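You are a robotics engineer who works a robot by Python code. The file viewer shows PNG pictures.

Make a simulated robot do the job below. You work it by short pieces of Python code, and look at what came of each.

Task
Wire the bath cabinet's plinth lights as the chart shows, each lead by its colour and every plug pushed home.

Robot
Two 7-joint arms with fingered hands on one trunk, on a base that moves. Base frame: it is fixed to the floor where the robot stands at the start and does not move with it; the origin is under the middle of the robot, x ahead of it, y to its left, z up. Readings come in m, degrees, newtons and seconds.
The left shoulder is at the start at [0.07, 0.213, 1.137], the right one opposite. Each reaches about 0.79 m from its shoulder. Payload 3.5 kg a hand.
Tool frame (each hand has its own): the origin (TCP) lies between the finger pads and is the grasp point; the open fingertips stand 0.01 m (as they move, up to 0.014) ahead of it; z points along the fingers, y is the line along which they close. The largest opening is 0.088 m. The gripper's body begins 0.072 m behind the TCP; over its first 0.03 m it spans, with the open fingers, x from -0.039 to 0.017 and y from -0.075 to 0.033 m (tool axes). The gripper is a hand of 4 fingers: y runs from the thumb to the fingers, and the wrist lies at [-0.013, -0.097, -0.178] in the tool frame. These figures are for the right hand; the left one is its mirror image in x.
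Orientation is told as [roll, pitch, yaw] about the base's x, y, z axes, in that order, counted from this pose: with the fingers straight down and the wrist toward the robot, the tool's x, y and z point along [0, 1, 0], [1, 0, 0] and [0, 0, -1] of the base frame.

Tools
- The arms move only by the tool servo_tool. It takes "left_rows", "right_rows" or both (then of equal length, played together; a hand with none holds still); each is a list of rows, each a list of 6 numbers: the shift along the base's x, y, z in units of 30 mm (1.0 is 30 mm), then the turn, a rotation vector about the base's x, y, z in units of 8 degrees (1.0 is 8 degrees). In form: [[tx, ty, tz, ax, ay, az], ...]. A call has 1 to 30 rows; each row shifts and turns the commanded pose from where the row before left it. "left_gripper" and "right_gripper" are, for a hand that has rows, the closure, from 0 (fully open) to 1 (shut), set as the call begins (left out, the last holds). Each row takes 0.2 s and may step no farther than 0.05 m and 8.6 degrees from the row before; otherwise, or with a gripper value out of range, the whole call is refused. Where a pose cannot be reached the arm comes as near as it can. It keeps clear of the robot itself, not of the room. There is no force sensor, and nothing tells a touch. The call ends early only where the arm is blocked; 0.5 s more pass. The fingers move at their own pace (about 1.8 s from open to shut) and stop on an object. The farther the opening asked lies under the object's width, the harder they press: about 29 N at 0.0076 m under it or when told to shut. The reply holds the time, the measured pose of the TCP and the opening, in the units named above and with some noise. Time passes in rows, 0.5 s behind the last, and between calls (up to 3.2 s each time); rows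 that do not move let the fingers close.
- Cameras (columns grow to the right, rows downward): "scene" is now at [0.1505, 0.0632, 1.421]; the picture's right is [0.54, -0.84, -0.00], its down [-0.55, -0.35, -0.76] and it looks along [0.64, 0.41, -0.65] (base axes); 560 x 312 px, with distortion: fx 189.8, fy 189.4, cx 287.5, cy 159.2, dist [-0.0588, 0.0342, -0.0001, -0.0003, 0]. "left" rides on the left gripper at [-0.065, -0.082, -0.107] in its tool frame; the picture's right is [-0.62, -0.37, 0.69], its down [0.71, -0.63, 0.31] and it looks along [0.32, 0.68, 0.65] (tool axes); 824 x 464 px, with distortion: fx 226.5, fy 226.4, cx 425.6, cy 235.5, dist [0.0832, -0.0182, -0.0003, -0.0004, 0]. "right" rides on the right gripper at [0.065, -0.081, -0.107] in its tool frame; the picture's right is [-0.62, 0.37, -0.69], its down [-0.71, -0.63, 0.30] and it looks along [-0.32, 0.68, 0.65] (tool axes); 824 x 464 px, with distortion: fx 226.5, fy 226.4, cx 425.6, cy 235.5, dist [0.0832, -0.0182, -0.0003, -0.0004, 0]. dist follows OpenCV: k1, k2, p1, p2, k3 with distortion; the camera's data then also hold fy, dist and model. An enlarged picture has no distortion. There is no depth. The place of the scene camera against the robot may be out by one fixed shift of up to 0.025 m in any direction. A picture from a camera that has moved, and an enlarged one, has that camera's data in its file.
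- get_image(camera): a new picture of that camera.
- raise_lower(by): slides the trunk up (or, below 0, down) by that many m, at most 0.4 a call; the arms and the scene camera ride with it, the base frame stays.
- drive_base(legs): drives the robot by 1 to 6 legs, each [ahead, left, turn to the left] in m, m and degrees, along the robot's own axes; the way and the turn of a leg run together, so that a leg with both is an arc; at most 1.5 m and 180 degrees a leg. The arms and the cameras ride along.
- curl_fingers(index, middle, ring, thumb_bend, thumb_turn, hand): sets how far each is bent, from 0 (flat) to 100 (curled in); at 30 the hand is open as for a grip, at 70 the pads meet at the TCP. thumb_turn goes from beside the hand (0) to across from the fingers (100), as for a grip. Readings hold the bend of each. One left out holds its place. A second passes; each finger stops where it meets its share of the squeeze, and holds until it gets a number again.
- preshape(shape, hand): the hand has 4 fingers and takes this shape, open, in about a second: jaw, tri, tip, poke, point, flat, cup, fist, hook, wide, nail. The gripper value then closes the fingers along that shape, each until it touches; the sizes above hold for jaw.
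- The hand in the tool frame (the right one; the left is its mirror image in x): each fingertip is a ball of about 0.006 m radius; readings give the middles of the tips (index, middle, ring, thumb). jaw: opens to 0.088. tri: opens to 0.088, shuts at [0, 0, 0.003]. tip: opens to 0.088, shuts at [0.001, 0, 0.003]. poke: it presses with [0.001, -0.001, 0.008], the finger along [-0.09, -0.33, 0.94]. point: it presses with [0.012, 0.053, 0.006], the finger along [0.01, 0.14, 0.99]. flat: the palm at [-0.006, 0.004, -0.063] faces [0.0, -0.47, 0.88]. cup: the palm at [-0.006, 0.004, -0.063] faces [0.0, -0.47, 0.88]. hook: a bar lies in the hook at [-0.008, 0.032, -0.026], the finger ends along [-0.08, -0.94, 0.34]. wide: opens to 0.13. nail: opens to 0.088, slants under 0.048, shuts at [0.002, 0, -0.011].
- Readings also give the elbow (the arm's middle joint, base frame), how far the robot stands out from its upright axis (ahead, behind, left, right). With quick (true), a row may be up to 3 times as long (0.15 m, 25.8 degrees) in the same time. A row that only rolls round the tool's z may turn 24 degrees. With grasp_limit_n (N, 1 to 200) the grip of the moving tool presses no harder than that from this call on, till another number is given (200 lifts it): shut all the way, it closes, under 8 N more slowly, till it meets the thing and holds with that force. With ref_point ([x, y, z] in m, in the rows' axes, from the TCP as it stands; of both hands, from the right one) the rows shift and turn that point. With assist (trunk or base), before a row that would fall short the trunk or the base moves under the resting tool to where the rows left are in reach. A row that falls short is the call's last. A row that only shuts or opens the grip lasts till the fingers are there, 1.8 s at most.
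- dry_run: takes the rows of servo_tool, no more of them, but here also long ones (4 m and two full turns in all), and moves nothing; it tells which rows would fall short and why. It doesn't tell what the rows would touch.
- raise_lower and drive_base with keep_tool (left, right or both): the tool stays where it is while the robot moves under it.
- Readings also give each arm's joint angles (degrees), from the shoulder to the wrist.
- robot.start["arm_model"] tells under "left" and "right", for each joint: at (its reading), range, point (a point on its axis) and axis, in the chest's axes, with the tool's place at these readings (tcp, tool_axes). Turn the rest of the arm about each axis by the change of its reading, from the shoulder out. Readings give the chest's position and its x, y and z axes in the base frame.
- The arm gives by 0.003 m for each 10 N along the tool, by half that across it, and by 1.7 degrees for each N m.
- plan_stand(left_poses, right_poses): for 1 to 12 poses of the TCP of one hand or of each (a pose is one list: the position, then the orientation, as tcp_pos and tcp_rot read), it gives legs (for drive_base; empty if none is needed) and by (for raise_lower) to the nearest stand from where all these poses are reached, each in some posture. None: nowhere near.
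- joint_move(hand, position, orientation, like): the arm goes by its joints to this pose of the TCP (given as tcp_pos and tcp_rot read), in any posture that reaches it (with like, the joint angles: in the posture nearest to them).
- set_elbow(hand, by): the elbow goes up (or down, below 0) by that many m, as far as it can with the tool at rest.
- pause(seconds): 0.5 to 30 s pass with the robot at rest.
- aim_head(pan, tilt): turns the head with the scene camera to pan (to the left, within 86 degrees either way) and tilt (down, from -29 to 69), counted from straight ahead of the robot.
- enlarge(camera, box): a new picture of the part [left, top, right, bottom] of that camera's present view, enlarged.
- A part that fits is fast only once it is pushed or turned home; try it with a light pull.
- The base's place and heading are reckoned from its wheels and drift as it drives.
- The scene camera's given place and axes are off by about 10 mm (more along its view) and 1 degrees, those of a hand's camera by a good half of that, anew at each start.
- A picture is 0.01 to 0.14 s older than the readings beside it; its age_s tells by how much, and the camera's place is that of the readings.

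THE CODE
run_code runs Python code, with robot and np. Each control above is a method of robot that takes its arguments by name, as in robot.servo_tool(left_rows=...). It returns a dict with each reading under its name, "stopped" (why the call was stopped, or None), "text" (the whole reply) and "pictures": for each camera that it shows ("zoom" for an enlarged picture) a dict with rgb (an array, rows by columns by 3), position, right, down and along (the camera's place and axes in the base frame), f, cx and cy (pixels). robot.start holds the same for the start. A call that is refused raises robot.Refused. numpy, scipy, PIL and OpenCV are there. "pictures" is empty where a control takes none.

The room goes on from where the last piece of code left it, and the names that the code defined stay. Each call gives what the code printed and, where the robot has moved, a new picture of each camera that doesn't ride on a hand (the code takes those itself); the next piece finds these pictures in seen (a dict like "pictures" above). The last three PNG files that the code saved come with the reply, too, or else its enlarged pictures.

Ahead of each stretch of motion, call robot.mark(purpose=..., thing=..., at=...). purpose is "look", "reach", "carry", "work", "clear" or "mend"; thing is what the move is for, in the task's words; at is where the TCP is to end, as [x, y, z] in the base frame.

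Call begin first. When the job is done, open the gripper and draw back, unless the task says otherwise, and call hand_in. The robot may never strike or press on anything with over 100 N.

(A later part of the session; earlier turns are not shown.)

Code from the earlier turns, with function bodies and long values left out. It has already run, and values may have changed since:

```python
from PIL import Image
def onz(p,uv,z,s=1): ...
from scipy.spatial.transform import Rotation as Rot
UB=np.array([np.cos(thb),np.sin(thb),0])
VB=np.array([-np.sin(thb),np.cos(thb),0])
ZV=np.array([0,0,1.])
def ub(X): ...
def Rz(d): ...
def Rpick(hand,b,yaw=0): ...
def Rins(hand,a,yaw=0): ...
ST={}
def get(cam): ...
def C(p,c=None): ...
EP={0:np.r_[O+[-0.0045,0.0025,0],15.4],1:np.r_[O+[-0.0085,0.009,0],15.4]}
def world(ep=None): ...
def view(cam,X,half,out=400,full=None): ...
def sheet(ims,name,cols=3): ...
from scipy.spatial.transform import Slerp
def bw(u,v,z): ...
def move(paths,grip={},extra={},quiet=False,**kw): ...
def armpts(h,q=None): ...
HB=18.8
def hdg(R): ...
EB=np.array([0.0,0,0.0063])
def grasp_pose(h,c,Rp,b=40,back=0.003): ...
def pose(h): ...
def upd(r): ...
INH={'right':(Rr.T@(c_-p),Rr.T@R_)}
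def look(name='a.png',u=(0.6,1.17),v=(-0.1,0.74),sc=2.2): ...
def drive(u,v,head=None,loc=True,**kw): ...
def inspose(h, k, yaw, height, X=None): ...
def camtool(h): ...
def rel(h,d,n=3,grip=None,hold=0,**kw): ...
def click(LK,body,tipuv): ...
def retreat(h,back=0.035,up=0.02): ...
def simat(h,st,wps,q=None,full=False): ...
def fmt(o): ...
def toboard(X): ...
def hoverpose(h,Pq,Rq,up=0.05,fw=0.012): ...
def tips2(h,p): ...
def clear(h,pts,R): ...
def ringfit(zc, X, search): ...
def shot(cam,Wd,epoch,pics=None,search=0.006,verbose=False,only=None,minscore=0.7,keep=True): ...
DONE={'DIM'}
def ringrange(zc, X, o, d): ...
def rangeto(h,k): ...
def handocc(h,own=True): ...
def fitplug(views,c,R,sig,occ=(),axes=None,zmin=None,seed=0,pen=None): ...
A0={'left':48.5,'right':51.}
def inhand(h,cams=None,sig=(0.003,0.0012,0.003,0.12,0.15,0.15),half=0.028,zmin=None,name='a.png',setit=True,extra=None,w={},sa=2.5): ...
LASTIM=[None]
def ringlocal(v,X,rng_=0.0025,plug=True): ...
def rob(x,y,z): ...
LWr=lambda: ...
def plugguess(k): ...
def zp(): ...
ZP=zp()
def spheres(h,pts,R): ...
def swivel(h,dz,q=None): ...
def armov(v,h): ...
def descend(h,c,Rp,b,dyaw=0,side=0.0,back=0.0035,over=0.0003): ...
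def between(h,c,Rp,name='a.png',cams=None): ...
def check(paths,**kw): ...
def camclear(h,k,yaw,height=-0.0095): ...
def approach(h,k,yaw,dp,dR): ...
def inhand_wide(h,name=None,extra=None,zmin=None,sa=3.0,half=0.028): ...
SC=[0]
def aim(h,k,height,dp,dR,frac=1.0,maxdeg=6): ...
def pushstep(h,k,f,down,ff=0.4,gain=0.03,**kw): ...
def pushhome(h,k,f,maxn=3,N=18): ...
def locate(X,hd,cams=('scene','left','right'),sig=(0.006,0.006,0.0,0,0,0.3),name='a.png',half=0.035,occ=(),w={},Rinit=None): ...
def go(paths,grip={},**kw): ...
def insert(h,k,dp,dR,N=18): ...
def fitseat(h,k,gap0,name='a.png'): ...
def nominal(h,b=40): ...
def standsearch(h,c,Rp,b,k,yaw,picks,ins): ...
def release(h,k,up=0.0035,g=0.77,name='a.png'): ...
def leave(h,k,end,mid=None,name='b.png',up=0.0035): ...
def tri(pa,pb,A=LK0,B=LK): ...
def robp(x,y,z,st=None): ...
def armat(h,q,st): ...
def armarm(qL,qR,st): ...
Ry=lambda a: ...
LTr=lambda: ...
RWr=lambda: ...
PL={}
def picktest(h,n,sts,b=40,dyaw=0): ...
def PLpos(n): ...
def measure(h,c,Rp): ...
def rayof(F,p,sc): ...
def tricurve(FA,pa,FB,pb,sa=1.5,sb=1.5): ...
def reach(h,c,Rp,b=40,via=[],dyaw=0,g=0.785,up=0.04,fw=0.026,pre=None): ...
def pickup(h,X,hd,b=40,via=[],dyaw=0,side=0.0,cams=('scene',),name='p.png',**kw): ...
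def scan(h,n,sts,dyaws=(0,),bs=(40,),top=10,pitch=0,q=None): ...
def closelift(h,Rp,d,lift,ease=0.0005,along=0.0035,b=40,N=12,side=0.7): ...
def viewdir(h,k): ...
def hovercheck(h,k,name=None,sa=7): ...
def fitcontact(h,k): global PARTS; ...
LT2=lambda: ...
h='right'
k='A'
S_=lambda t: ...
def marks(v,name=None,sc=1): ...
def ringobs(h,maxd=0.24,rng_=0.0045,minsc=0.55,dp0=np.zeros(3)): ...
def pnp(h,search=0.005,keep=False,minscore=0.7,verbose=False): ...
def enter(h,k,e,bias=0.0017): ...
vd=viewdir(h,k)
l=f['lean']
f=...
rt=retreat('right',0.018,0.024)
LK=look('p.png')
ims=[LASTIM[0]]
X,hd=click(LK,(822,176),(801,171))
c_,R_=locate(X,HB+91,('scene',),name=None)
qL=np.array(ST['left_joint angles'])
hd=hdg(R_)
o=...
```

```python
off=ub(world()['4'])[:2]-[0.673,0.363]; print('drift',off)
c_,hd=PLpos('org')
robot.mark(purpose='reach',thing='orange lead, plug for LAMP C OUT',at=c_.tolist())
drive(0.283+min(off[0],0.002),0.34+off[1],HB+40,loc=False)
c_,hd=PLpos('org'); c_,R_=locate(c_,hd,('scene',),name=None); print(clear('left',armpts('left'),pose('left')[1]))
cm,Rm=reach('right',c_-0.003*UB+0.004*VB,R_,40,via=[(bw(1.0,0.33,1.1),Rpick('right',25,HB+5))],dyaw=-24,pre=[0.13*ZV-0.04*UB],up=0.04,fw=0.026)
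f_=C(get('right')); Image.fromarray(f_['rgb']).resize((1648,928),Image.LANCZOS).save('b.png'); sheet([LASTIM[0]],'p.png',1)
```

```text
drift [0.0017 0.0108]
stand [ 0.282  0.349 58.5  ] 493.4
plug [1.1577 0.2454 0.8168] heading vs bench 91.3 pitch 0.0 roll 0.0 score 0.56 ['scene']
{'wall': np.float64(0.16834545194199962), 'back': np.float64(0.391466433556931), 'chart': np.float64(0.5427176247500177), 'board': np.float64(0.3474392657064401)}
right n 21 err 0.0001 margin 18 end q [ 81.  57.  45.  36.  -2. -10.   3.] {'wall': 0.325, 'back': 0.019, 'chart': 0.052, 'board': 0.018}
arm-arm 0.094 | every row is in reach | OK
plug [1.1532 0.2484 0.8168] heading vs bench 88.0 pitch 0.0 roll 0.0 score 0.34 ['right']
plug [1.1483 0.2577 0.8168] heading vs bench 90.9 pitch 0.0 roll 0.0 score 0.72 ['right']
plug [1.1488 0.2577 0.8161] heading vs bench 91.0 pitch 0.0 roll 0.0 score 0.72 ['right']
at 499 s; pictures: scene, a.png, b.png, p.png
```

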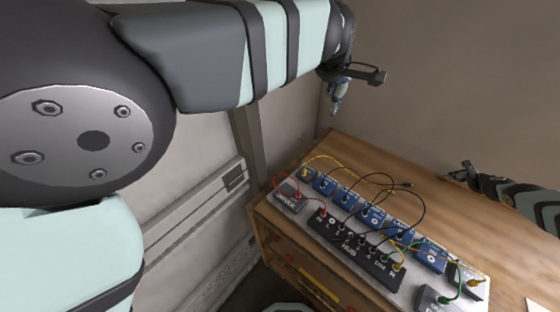

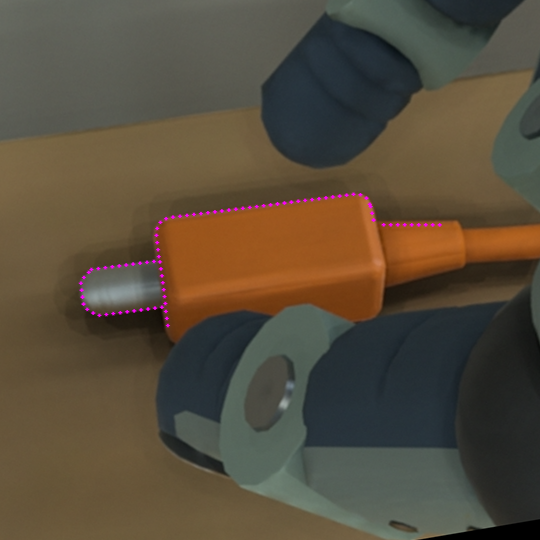

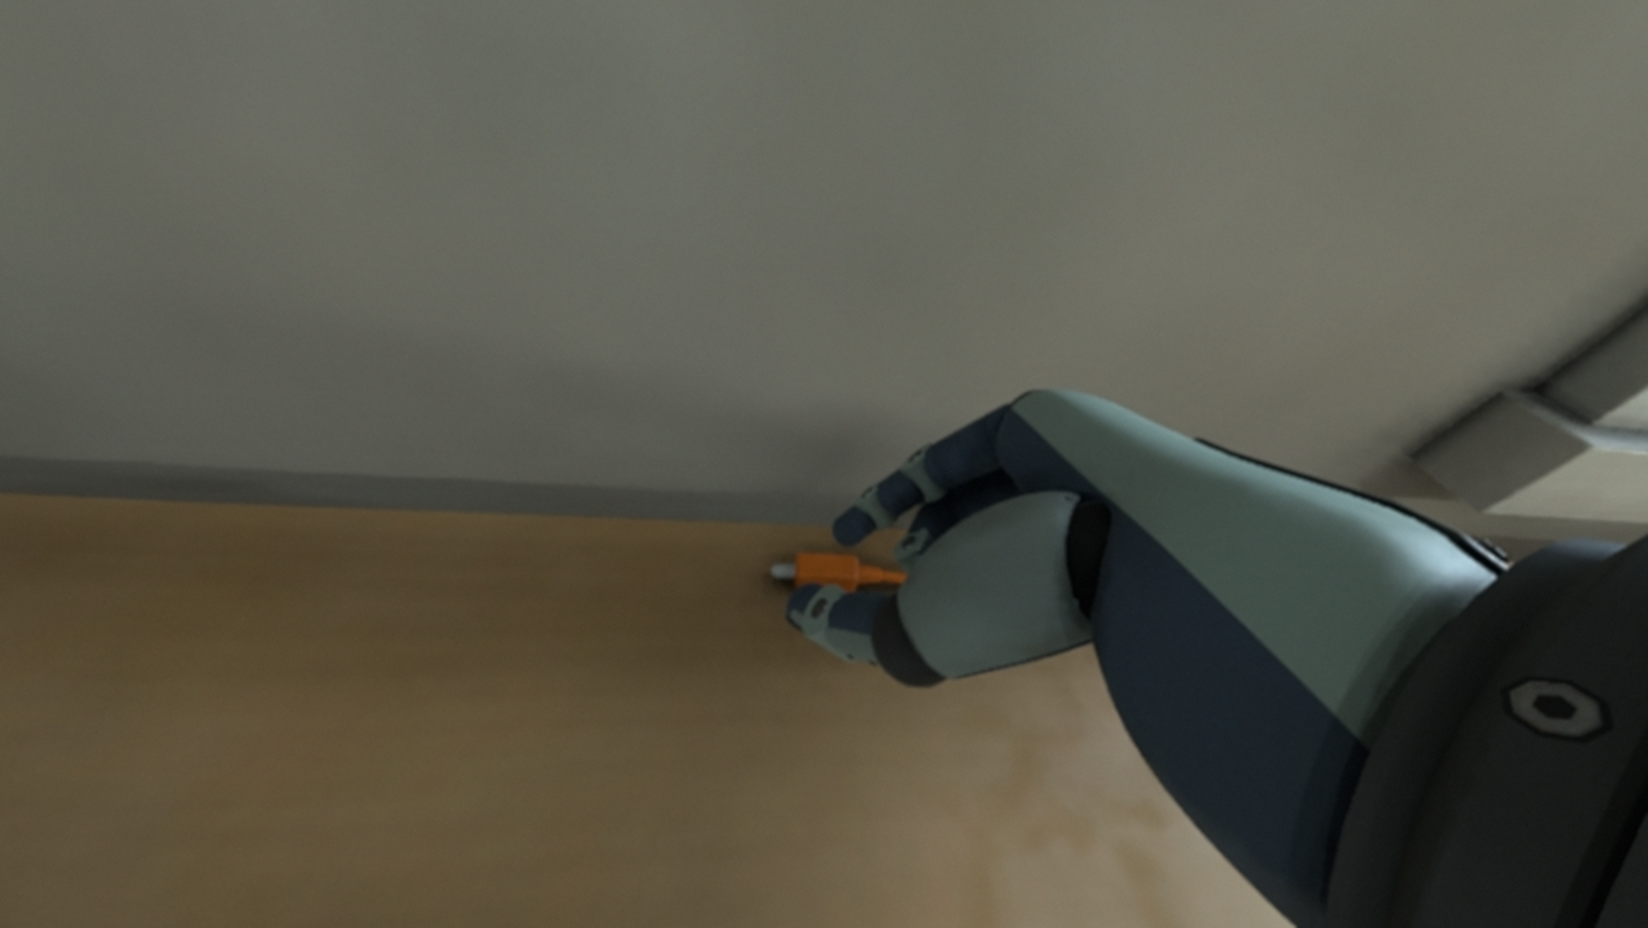

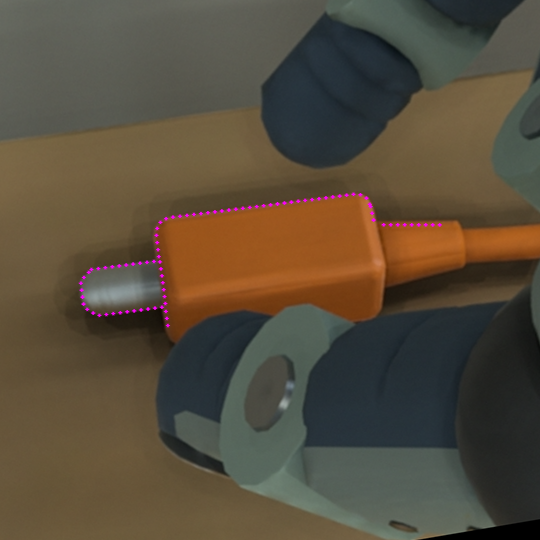

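```python
Pq,Rq=grasp_pose('right',cm,Rz(-21)@Rm,40); 
if check({'right':[(Pq+0.016*ZV,Rq),(Pq,Rq)]}):
    descend('right',cm,Rm,40,dyaw=-21,over=0.0008); c3,R3_,d=between('right',cm,Rm,name='p.png'); print(ST['right_fingertips'])
```

```text
right n 4 err 0.0001 margin 34 end q [ 81.  57.  44.  36.  -4. -11.   2.] {'wall': 0.532, 'back': 0.022, 'chart': 0.062, 'board': 0.018}
arm-arm 0.285 | every row is in reach | OK
right rows 6 err mm [2.7 0.4 1.7] deg [ 0.4 -0.4 -0.4] w 0.0176 q [80.1, 57.2, 43.8, 35.1, -4.9, -11.5, 3.2] elbow [0.75 0.16 1.09]
plug [1.1509 0.2583 0.8161] heading vs bench 91.2 pitch 0.0 roll 0.0 score 0.73 ['right']
plug centre from pinch: along 4.4 side -0.9 up -1.3 tcp above plug z 5.4
[[0.0006, 0.0143, 0.0041], [-0.0073, -0.0033, -0.0386], [-0.021, -0.0064, -0.0462], [0.0015, -0.0167, 0.0031]]
at 500 s; pictures: scene, p.png
```

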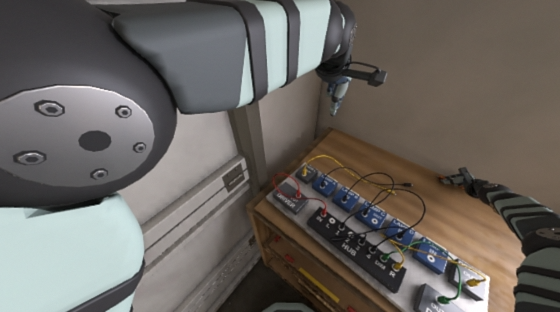

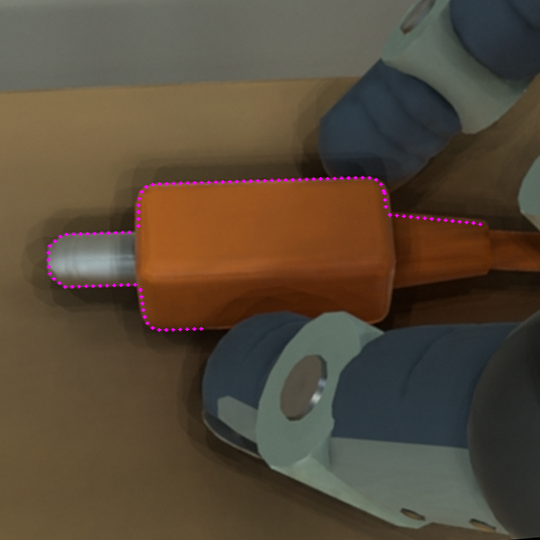

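```python
nominal('right',40)
robot.mark(purpose='carry',thing='orange lead, plug for LAMP C OUT',at=inspose('right','Cout',83,0.03)[0].tolist())
ok=closelift('right',R3_,d,0.05*ZV+0.015*VB-0.045*UB,ease=-0.0008,along=0.003); print(ok,ST['right_width']); sheet([LASTIM[0]],'p.png',1)
```

```text
right in hand c [ 2.1 -0.7  8.8] a 48.4 ytilt -9.8 roll -3.0 up -0.5 along 3.3 score 0.66
True 0.0055
at 503 s; pictures: scene, a.png, p.png
```

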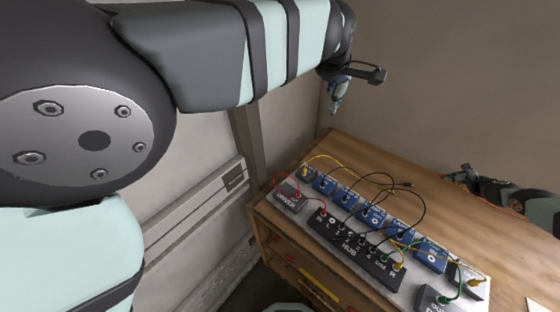

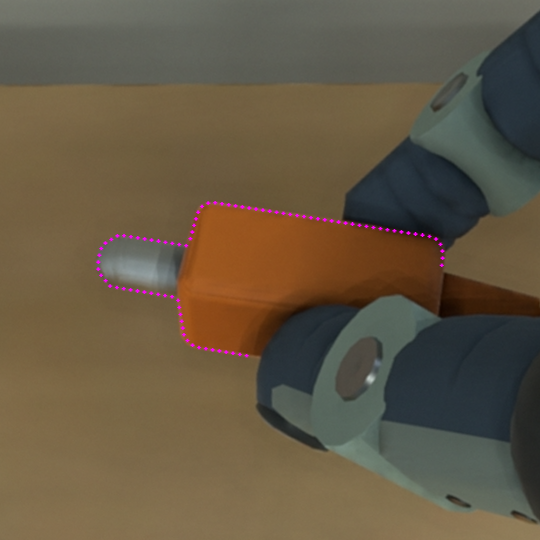

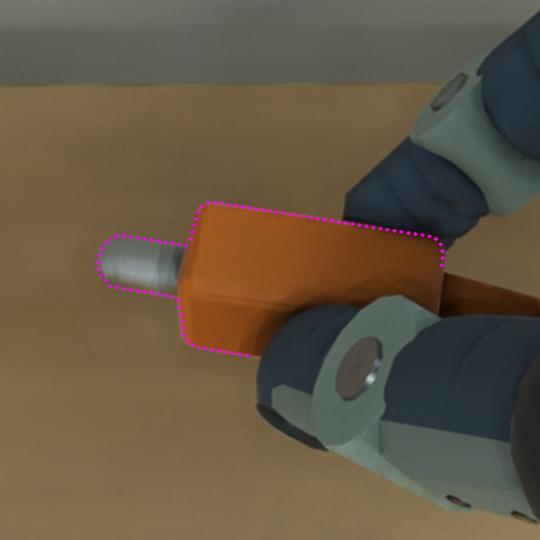

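```python
h='right'; k='Cout'; yaw=83
cI,RI=INH[h]; RI2=Rot.from_rotvec(np.radians(6)*np.cross(RI[:,0],[0,1,0])).as_matrix()@RI; INH[h]=(cI,RI2); print('ytilt now',np.degrees(np.arcsin(RI2[1,0])))
p,Rr=pose(h); Pi,Ri=inspose(h,k,yaw,0.025)
sl=Slerp([0,1],Rot.from_matrix([Rr,Ri])); S_=lambda t: sl(t).as_matrix()
go({h:[(bw(1.05,0.33,0.93),S_(0.15)),(bw(0.995,0.42,1.05),S_(0.45))]})
drive(0.18,0.35,HB+30); print(ub(pose(h)[0]))
Xc=bw(0.74,0.37,0.90); VS=view('scene',Xc,0.17,900); VL=view('left',Xc,0.17,900); print(VL is None)
sheet([marks(v) for v in (VS,VL) if v is not None],'p.png',2)
```

```text
ytilt now -3.930193176256364
right n 11 err 0.0001 margin 30 end q [140.  65.  43. 103.  41.  25. -47.] {'wall': 0.376, 'back': 0.072, 'chart': 0.047, 'board': 0.072}
arm-arm 0.199 | every row is in reach | OK
stand [ 0.171  0.351 49.   ] 508.2
reloc {'scene': 3, 'left': 1, 'right': 0} shift [ 3.42 -7.12  0.    0.22]
[0.8955 0.3019 1.0488]
False
at 509 s; pictures: scene, p.png
```

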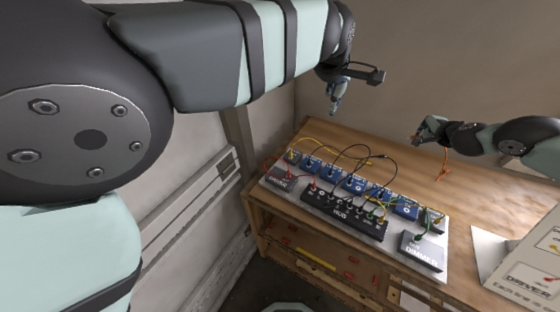

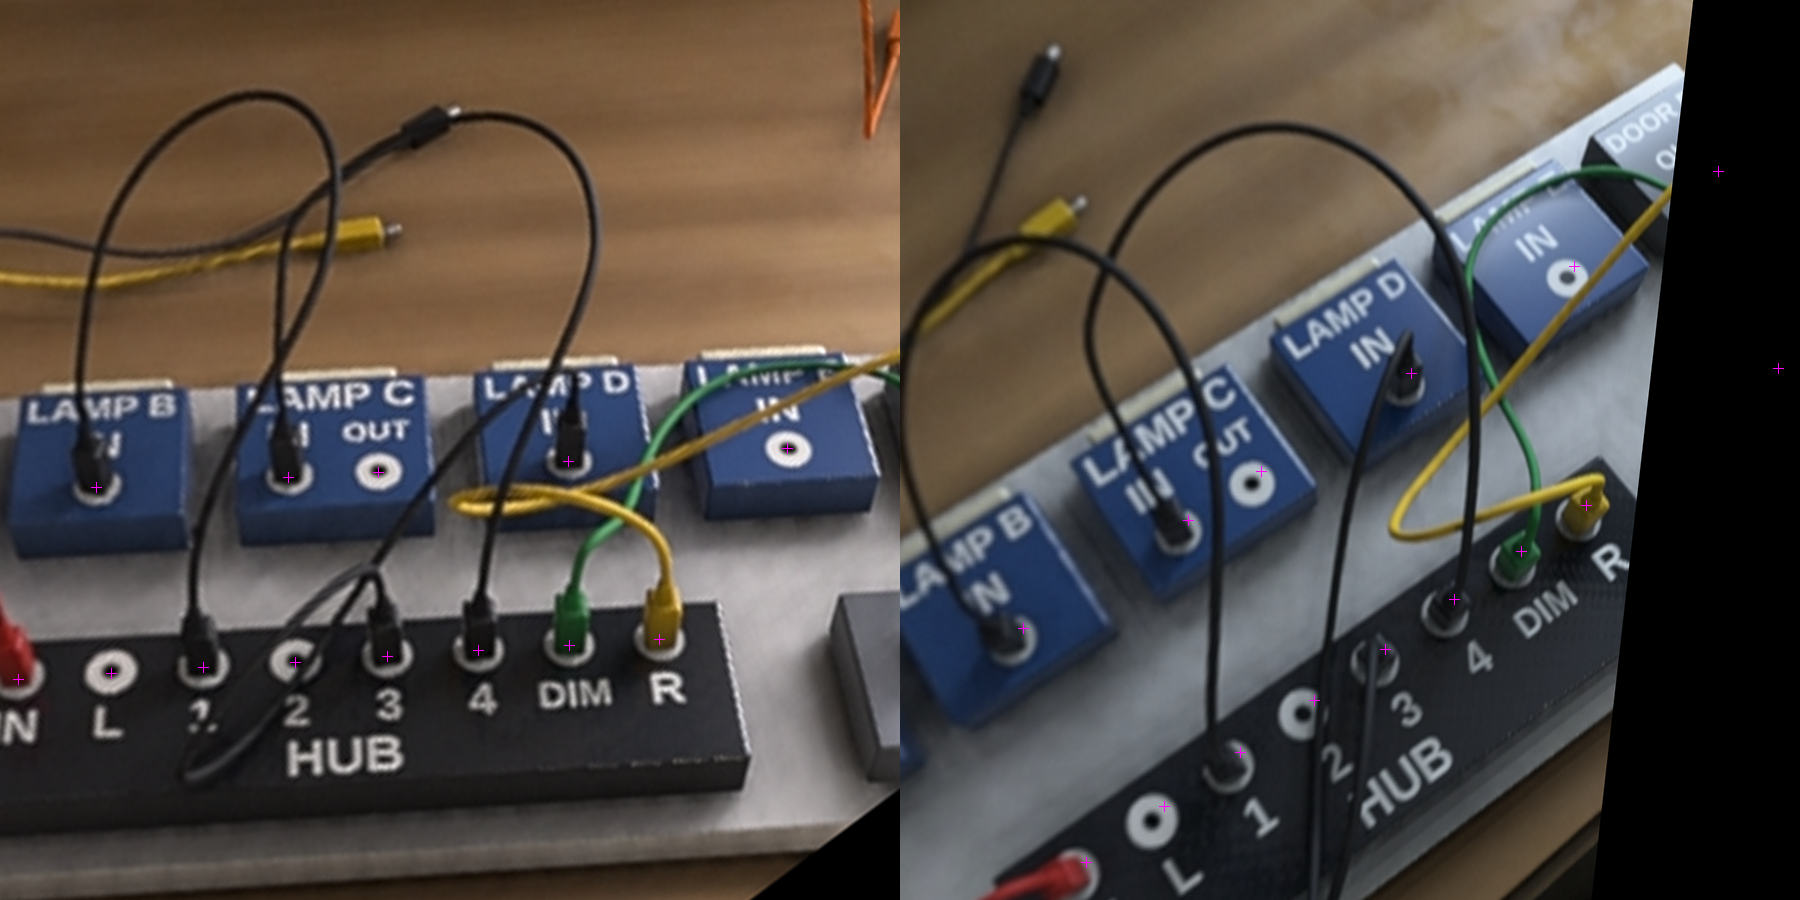

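```python
W_=world(); sh=[]
for k_,px in [('Cout',(352,483)),('L',(252,820)),('2',(403,713)),('E',(667,277))]:
    d_=onz(VL,px,W_[k_][2],1)-W_[k_]; print(k_,(ub(d_)*1000).round(1)); sh.append(d_)
ep=max(EP); EP[ep]=EP[ep]+np.r_[np.mean(sh,0)[:2],0,0]
p,Rr=pose(h); Pi,Ri=inspose(h,k,yaw,0.025); sl=Slerp([0,1],Rot.from_matrix([Rr,Ri]))
path={h:[(bw(0.83,0.35,1.085),S_(0.6)),(Pi+0.135*ZV+0.015*UB-0.005*VB,S_(0.97)),(Pi+0.05*ZV+0.008*UB-0.003*VB,Ri),(Pi,Ri,1.6)]}
if check(path):
    move(path)
    dp,dR,e=hovercheck(h,k,'p.png'); f_=C(get(h)); marks(f_,'b.png',1.5)
```

```text
Cout [-1.5  6.1  0. ]
L [-1.1  6.3  0. ]
2 [-1.4  6.3  0. ]
E [-2.   6.2  0. ]
right n 19 err 0.0002 margin 16 end q [ 119.   58.   34.  126.    5.   45. -123.] {'wall': 0.38, 'back': 0.279, 'chart': 0.159, 'board': 0.055}
arm-arm 0.117 | every row is in reach | OK
right rows 19 err mm [-2.8 -3.2  2.8] deg [ 0.   0.3 -0.2] w 0.0057 q [120.0, 59.3, 34.2, 128.1, 4.8, 45.7, -123.7] elbow [0.6  0.07 1.2 ]
pnp 7 [ 0.5  0.5 -0. ] ring 0.87 [ 0. -0. -0.] 1.008
right in hand c [3.1 0.4 7.3] a 49.8 ytilt 6.3 roll -5.6 up 1.2 along 3.1 score 0.52
Cout pin tip - socket (u,v,z) mm [-4.9  3.5 28.4] tilt [-0.3 10.4]
at 514 s; pictures: scene, p.png, b.png
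```

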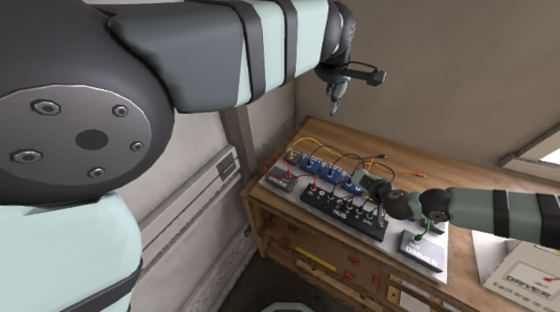

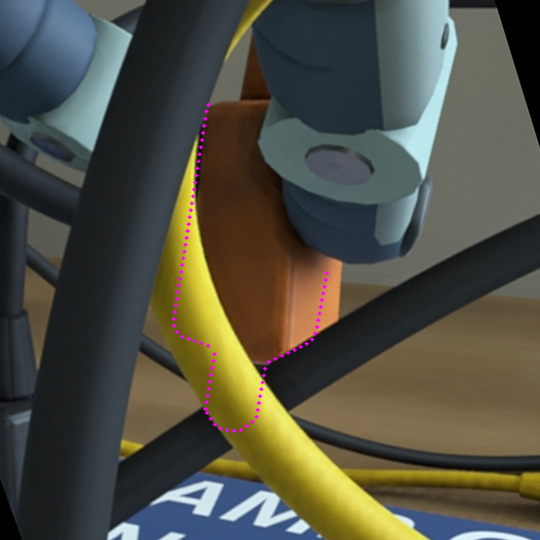

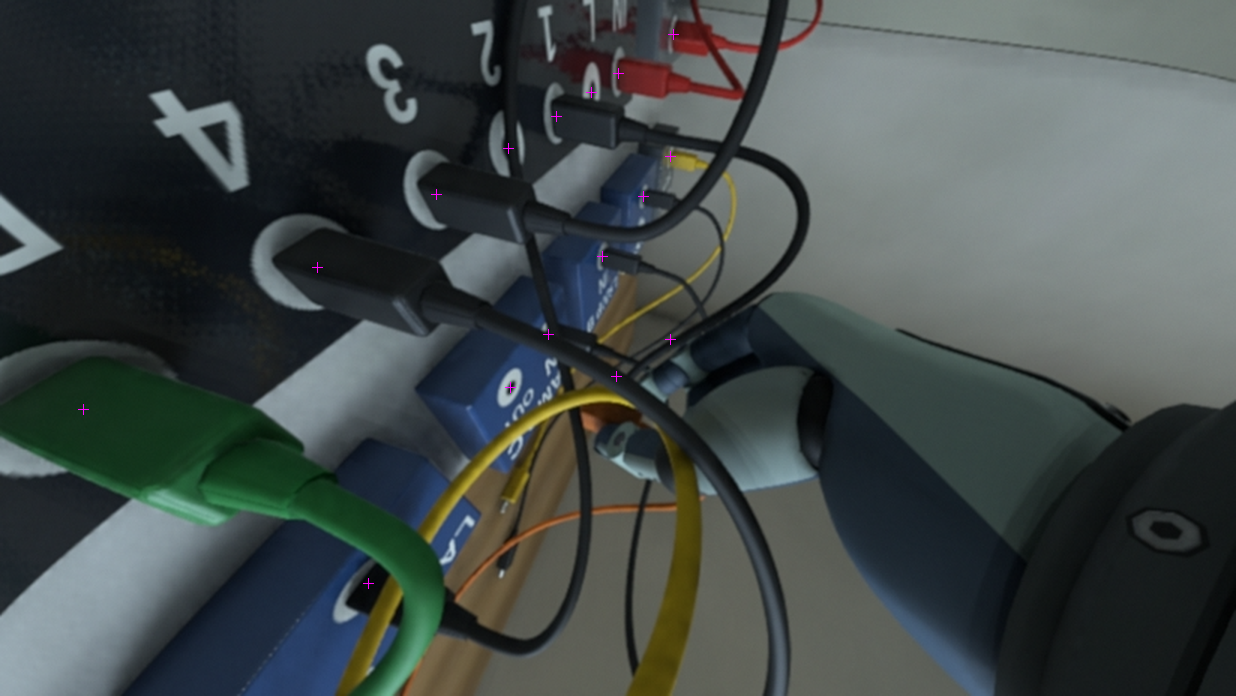

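```python
robot.mark(purpose='work',thing='plug into LAMP C OUT',at=inspose(h,k,yaw,-0.0095)[0].tolist())
rel(h,0.0035*UB-0.019*ZV,3)
A0[h]=52; dp,dR,e=hovercheck(h,k); X=world()[k]; sheet([LASTIM[0],view(h,X-dp+[0,0,0.008],0.012,540),view('left',X+[0,0,0.02],0.035,540)],'p.png',3)
```

```text
pnp 8 [1.7 0.1 0.6] ring 0.85 [ 0.  -0.1 -0.1] 1.008
right in hand c [ 3.7 -0.4  8.4] a 55.6 ytilt -4.4 roll -4.0 up 0.4 along 4.2 score 0.63
Cout pin tip - socket (u,v,z) mm [-2.5  0.   7.4] tilt [-7.5  0.5]
at 515 s; pictures: scene, p.png
```

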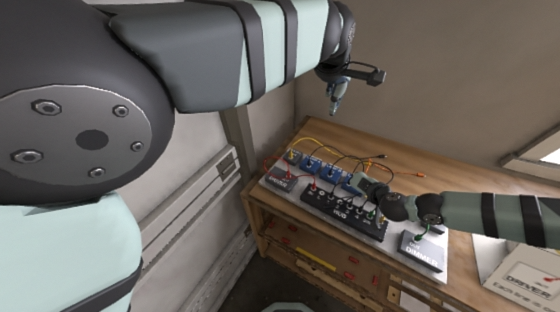

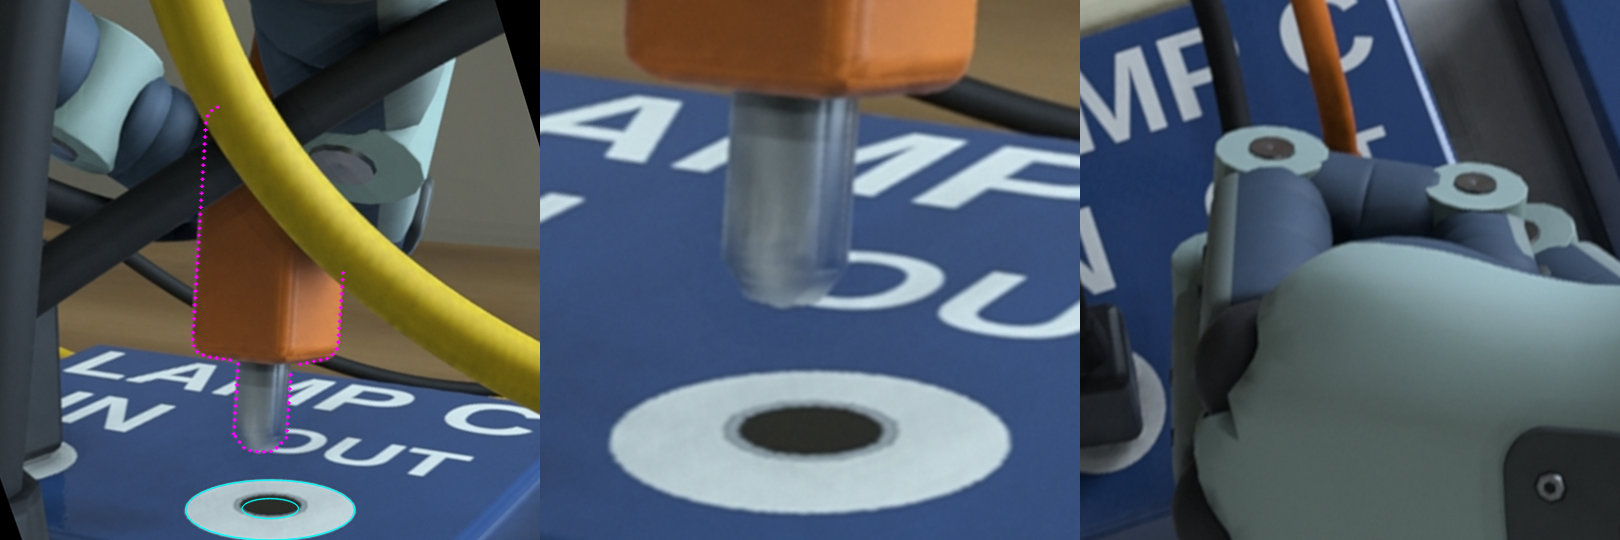

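```python
vd=viewdir(h,k); P_,R_=aim(h,k,0.004,dp,dR,0.6,3.5); move({h:[(P_+0.0017*vd,R_)]},vmax=0.015,wmax=4,quiet=True)
A0[h]=55; dp,dR,e=hovercheck(h,k); ims=[LASTIM[0]]
if SC[0]>0.55 and np.hypot(*e[:2])<0.005 and 0.0015<e[2]<0.009:
    f=enter(h,k,e,bias=0.002); ims+=[f['im'],view(h,X-dp+[0,0,0.004],0.009,540)]
sheet(ims,'p.png',len(ims))
```

```text
pnp 7 [ 2.  -0.3 -1.1] ring 0.85 [-0.  -0.  -0.1] 1.004
right in hand c [ 3.7 -0.5  8. ] a 58.1 ytilt -6.0 roll -4.4 up 0.5 along 4.0 score 0.65
Cout pin tip - socket (u,v,z) mm [1.5 1.4 4. ] tilt [-6.1 -1. ]
pnp 6 [ 1.5 -0.2  0.2] Cout gap 8.4 mm lean [ 4.1 -0. ] tcp [-0.7  1.3 27.8] inh [ 3.7 -1.6  5.9] score 0.62 ring 0.82 [ 0.  -0.  -0.1] 1.0
at 517 s; pictures: scene, p.png
```

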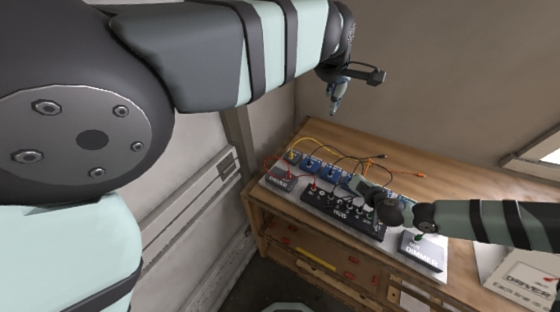

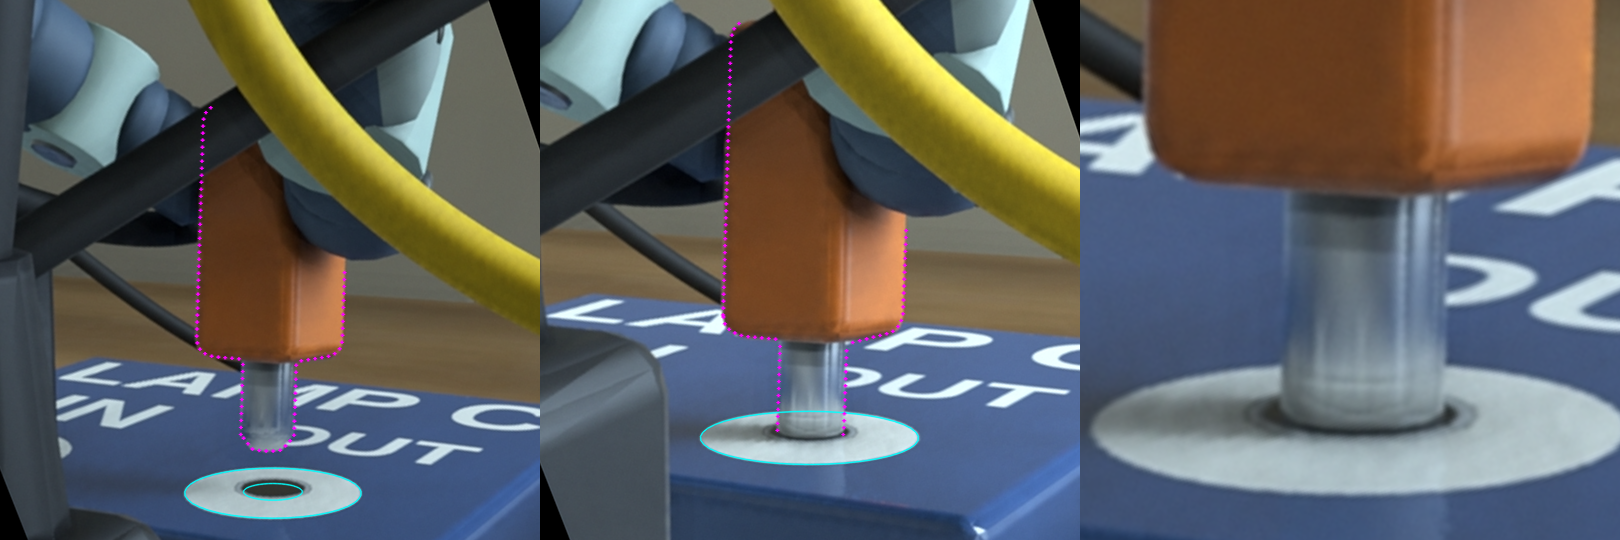

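```python
l=f['lean']; f['lean']=l-(l@vd)*vd+0.115*vd
f,ims=pushhome(h,k,f,maxn=3)
if 0.0007<f['gap']<0.002: f=pushstep(h,k,f,0.002,ff=0.2,gain=0.015); ims.append(f['im'])
sheet(ims[-3:],'p.png',min(3,len(ims))); print({a:f[a] for a in('gap','lean','score')},ub(C(get(h))['position']-X))
```

```text
step [-2.4 -1.2 -6.6]
pnp 6 [1.4 0.7 0.6] Cout gap 5.7 mm lean [0.4 1.6] tcp [-3.4  0.9 21.6] inh [ 0.3 -0.1  4.8] score 0.63 ring 0.78 [ 0.3 -0.4 -0.4] 1.004
  step [-0.1 -1.9 -3.9]
pnp 6 [ 2.2 -1.   1.2] Cout gap 5.6 mm lean [2.  0.2] tcp [-3.4 -0.2 20.8] inh [-0.5  0.4  4.7] score 0.62 ring 0.78 [-0.  -0.  -0.2] 1.0
  step [-0.8 -1.1 -3.8]
pnp 6 [1.6 0.7 0.8] Cout gap 4.6 mm lean [ 0.8 -0.4] tcp [-4.  -0.2 19.1] inh [-1.2  0.4  4.5] score 0.58 ring 0.76 [ 0.  -0.1 -0.1] 1.0
{'gap': np.float64(0.004630630189876528), 'lean': array([ 0.0162, -0.0026,  0.    ]), 'score': 0.58} [-0.1366 -0.0651  0.0258]
at 519 s; pictures: scene, p.png
```

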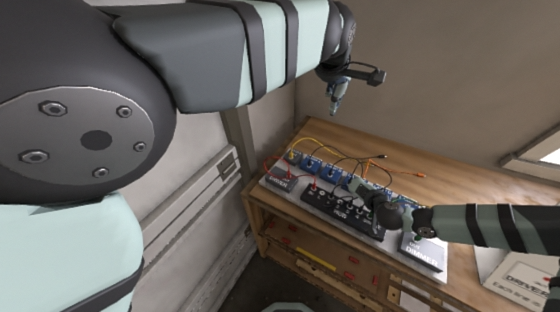

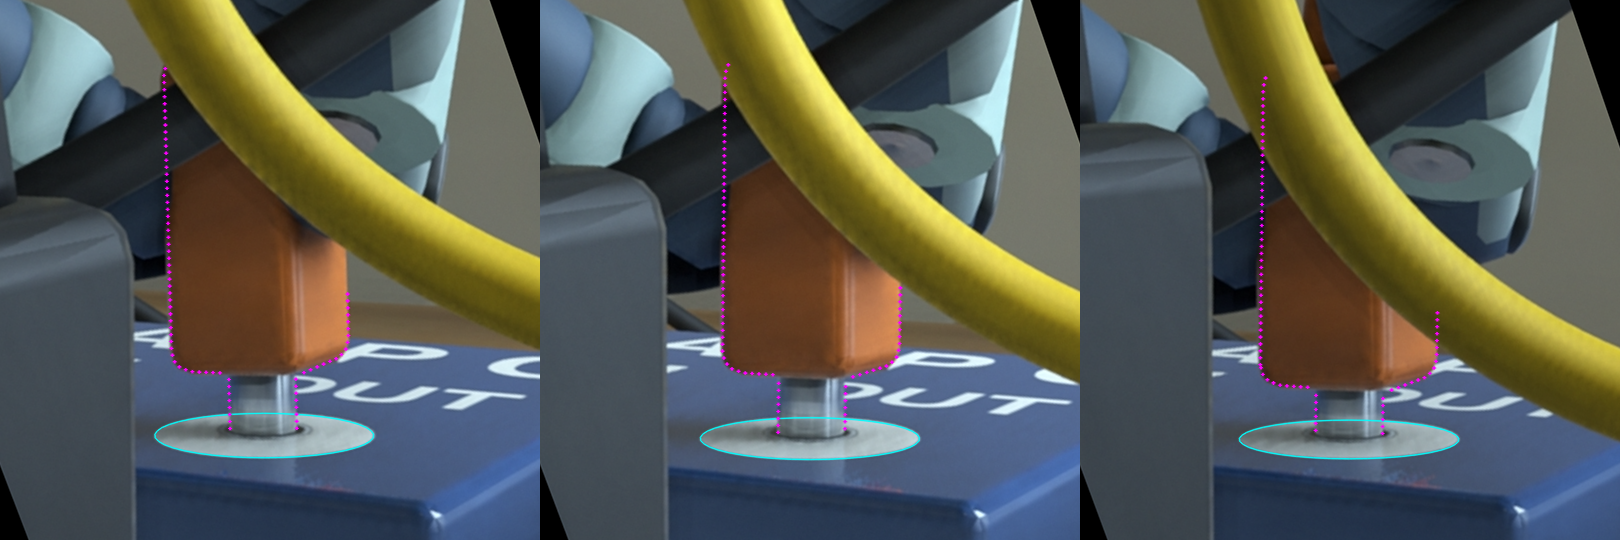

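```python
print(ST['right_fingertips'],ST['right_width'],ST['right_tcp_rot'])
p,Rr=pose(h); zt=Rr[:,2]*[1,1,0]; zt/=np.linalg.norm(zt); ax=np.cross(ZV,zt)   # turning about ax tips the fingers down and lifts the wrist
dRr=Rot.from_rotvec(np.radians(3)*ax).as_matrix(); print('camera rise',((dRr@Rr-Rr)@(camtool(h)-EB))[2])
sh_=-(dRr@Rr-Rr)@EB; y=Rr[:,1]*[1,1,0]
rows=[np.r_[(sh_-0.001*ZV)/0.03,ax*3/8].tolist(),np.r_[(-0.0025*ZV-0.0007*y)/0.03,0,0,0].tolist()]
upd(robot.servo_tool(right_rows=rows)); f=fitseat(h,k,0.003,name='p.png'); print(ST['right_fingertips'],ST['right_tcp_rot'],ub(C(get(h))['position']-X))
```

```text
[[0.0013, 0.0102, 0.0042], [-0.0072, -0.0019, -0.0488], [-0.0211, -0.0036, -0.0549], [-0.0033, -0.0087, 0.0025]] 0.0046 [-52.3, -5.2, 102.1]
camera rise 0.00690021071062625
pnp 6 [0.7 0.  0.7] Cout gap 0.7 mm lean [2.8 0.2] tcp [-4.  -1.2 15.6] inh [-1.3  1.4  5. ] score 0.68 ring 0.73 [ 0.  -0.  -0.1] 1.0
[[0.0013, 0.0102, 0.0042], [-0.0072, -0.0019, -0.0488], [-0.0211, -0.0036, -0.0549], [-0.0029, -0.0083, 0.0018]] [-49.4, -4.9, 102.0] [-0.1348 -0.0659  0.0289]
at 520 s; pictures: scene, p.png
```

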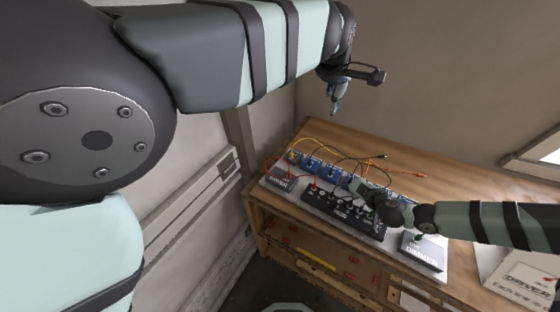

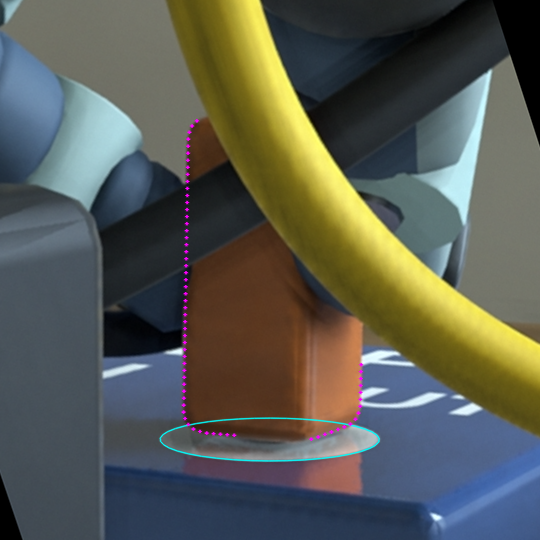

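```python
f=pushstep(h,k,f,0.0012,ff=0.0,gain=0.03); sheet([f['im'],view(h,X-dp+[0,0,0.002],0.011,540)],'p.png',2)
```

```text
step [-1.   0.1 -1.2]
pnp 6 [ 1.3 -0.3  1.1] Cout gap 0.5 mm lean [1.7 0.8] tcp [-4.6 -1.1 15.1] inh [-1.8  1.6  5. ] score 0.67 ring 0.71 [ 0.  -0.  -0.2] 1.0
at 520 s; pictures: scene, p.png
```

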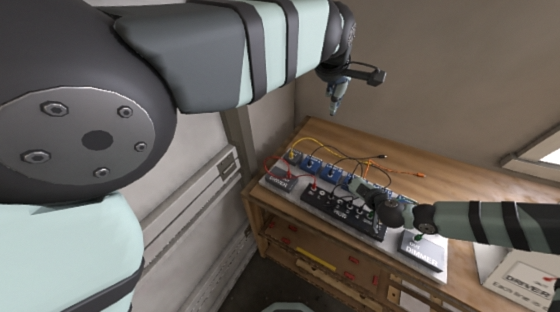

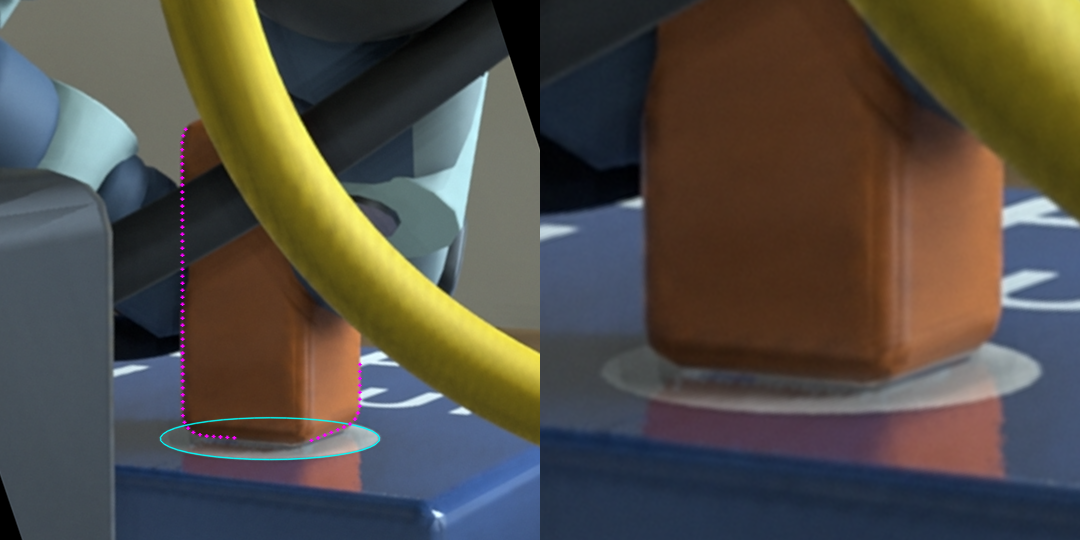

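```python
f=release(h,k,up=0.0055,name='b.png'); assert f['gap']<0.0011; DONE.add(k)
rt=retreat(h,0.016,0.024)
go({h:[rt,(rt[0]+[0,0,0.075]+0.004*UB,rt[1])]})
f_=get(h); Image.fromarray(f_['rgb']).resize((1236,696),Image.LANCZOS).save('c.png')
Xc=bw(0.70,0.35,0.93); sheet([view('scene',Xc,0.16,800),view('left',Xc,0.16,800)],'p.png',2)
```

```text
pnp 6 [-0.   0.6  0.8] Cout gap 0.4 mm lean [ 1.2 -0. ] tcp [-2.7 -0.6 15. ] inh [-0.6  0.7  3.5] score 0.59 ring 0.70 [-0.  -0.  -0.2] 1.004
right n 6 err 0.0002 margin 12 end q [ 132.   59.   38.  132.   23.   42. -109.] {'wall': 0.381, 'back': 0.44, 'chart': 0.141, 'board': 0.018}
arm-arm 0.169 | every row is in reach | OK
at 523 s; pictures: scene, b.png, c.png, p.png
```

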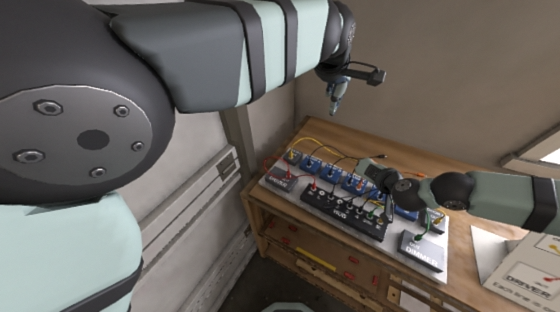

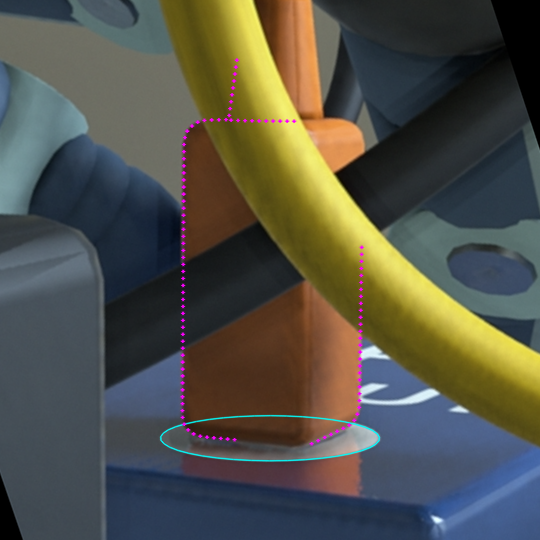

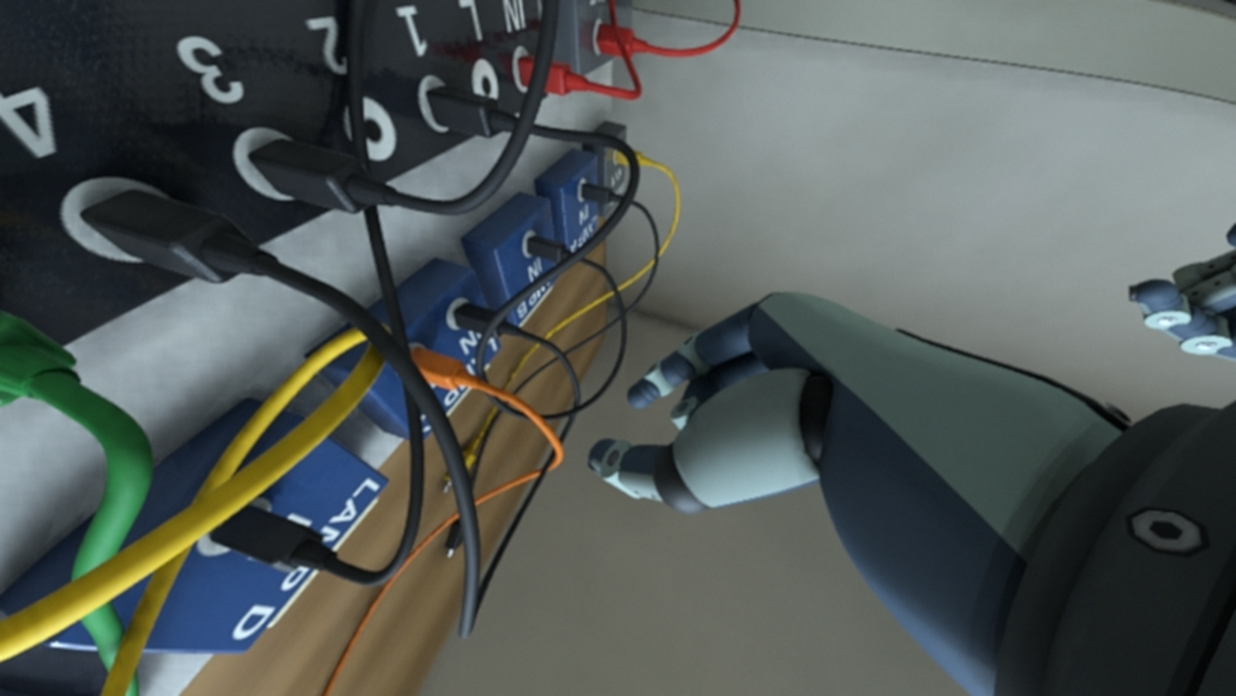

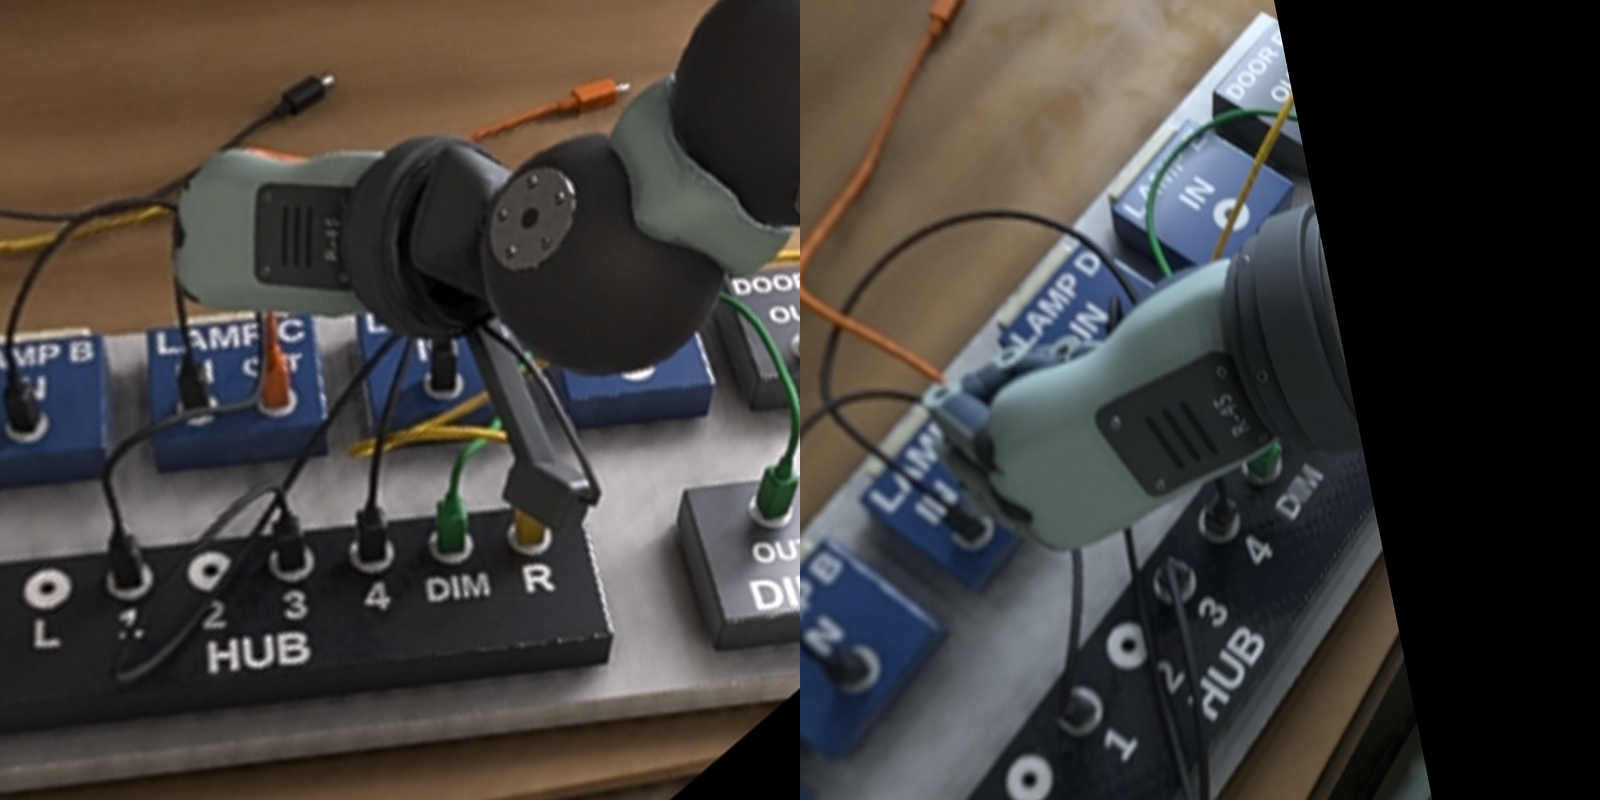

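```python
p,Rr=pose(h)
go({h:[(p+[0,0,0.10]+0.02*UB,Rins('right',30,HB+65)),RWr()]}); LK=look('p.png')
ims=[]
for n,X_ in [('bk1R',bw(1.025,0.36,ZP)),('orgR',bw(1.0,0.2,ZP)),('yelR',bw(0.938,0.405,ZP))]:
    ims+= [view(c,X_,0.06,450) for c in ('scene','left','right')]
ims=[i if i is not None else np.zeros((450,450,3),np.uint8) for i in ims]; sheet(ims,'c.png',3)
```

```text
right n 12 err 0.0002 margin 12 end q [149.  43.  47.  86.  60. -22. -56.] {'wall': 0.376, 'back': 0.344, 'chart': 0.2, 'board': 0.125}
arm-arm 0.055 | every row is in reach | OK
at 526 s; pictures: scene, p.png, c.png
```

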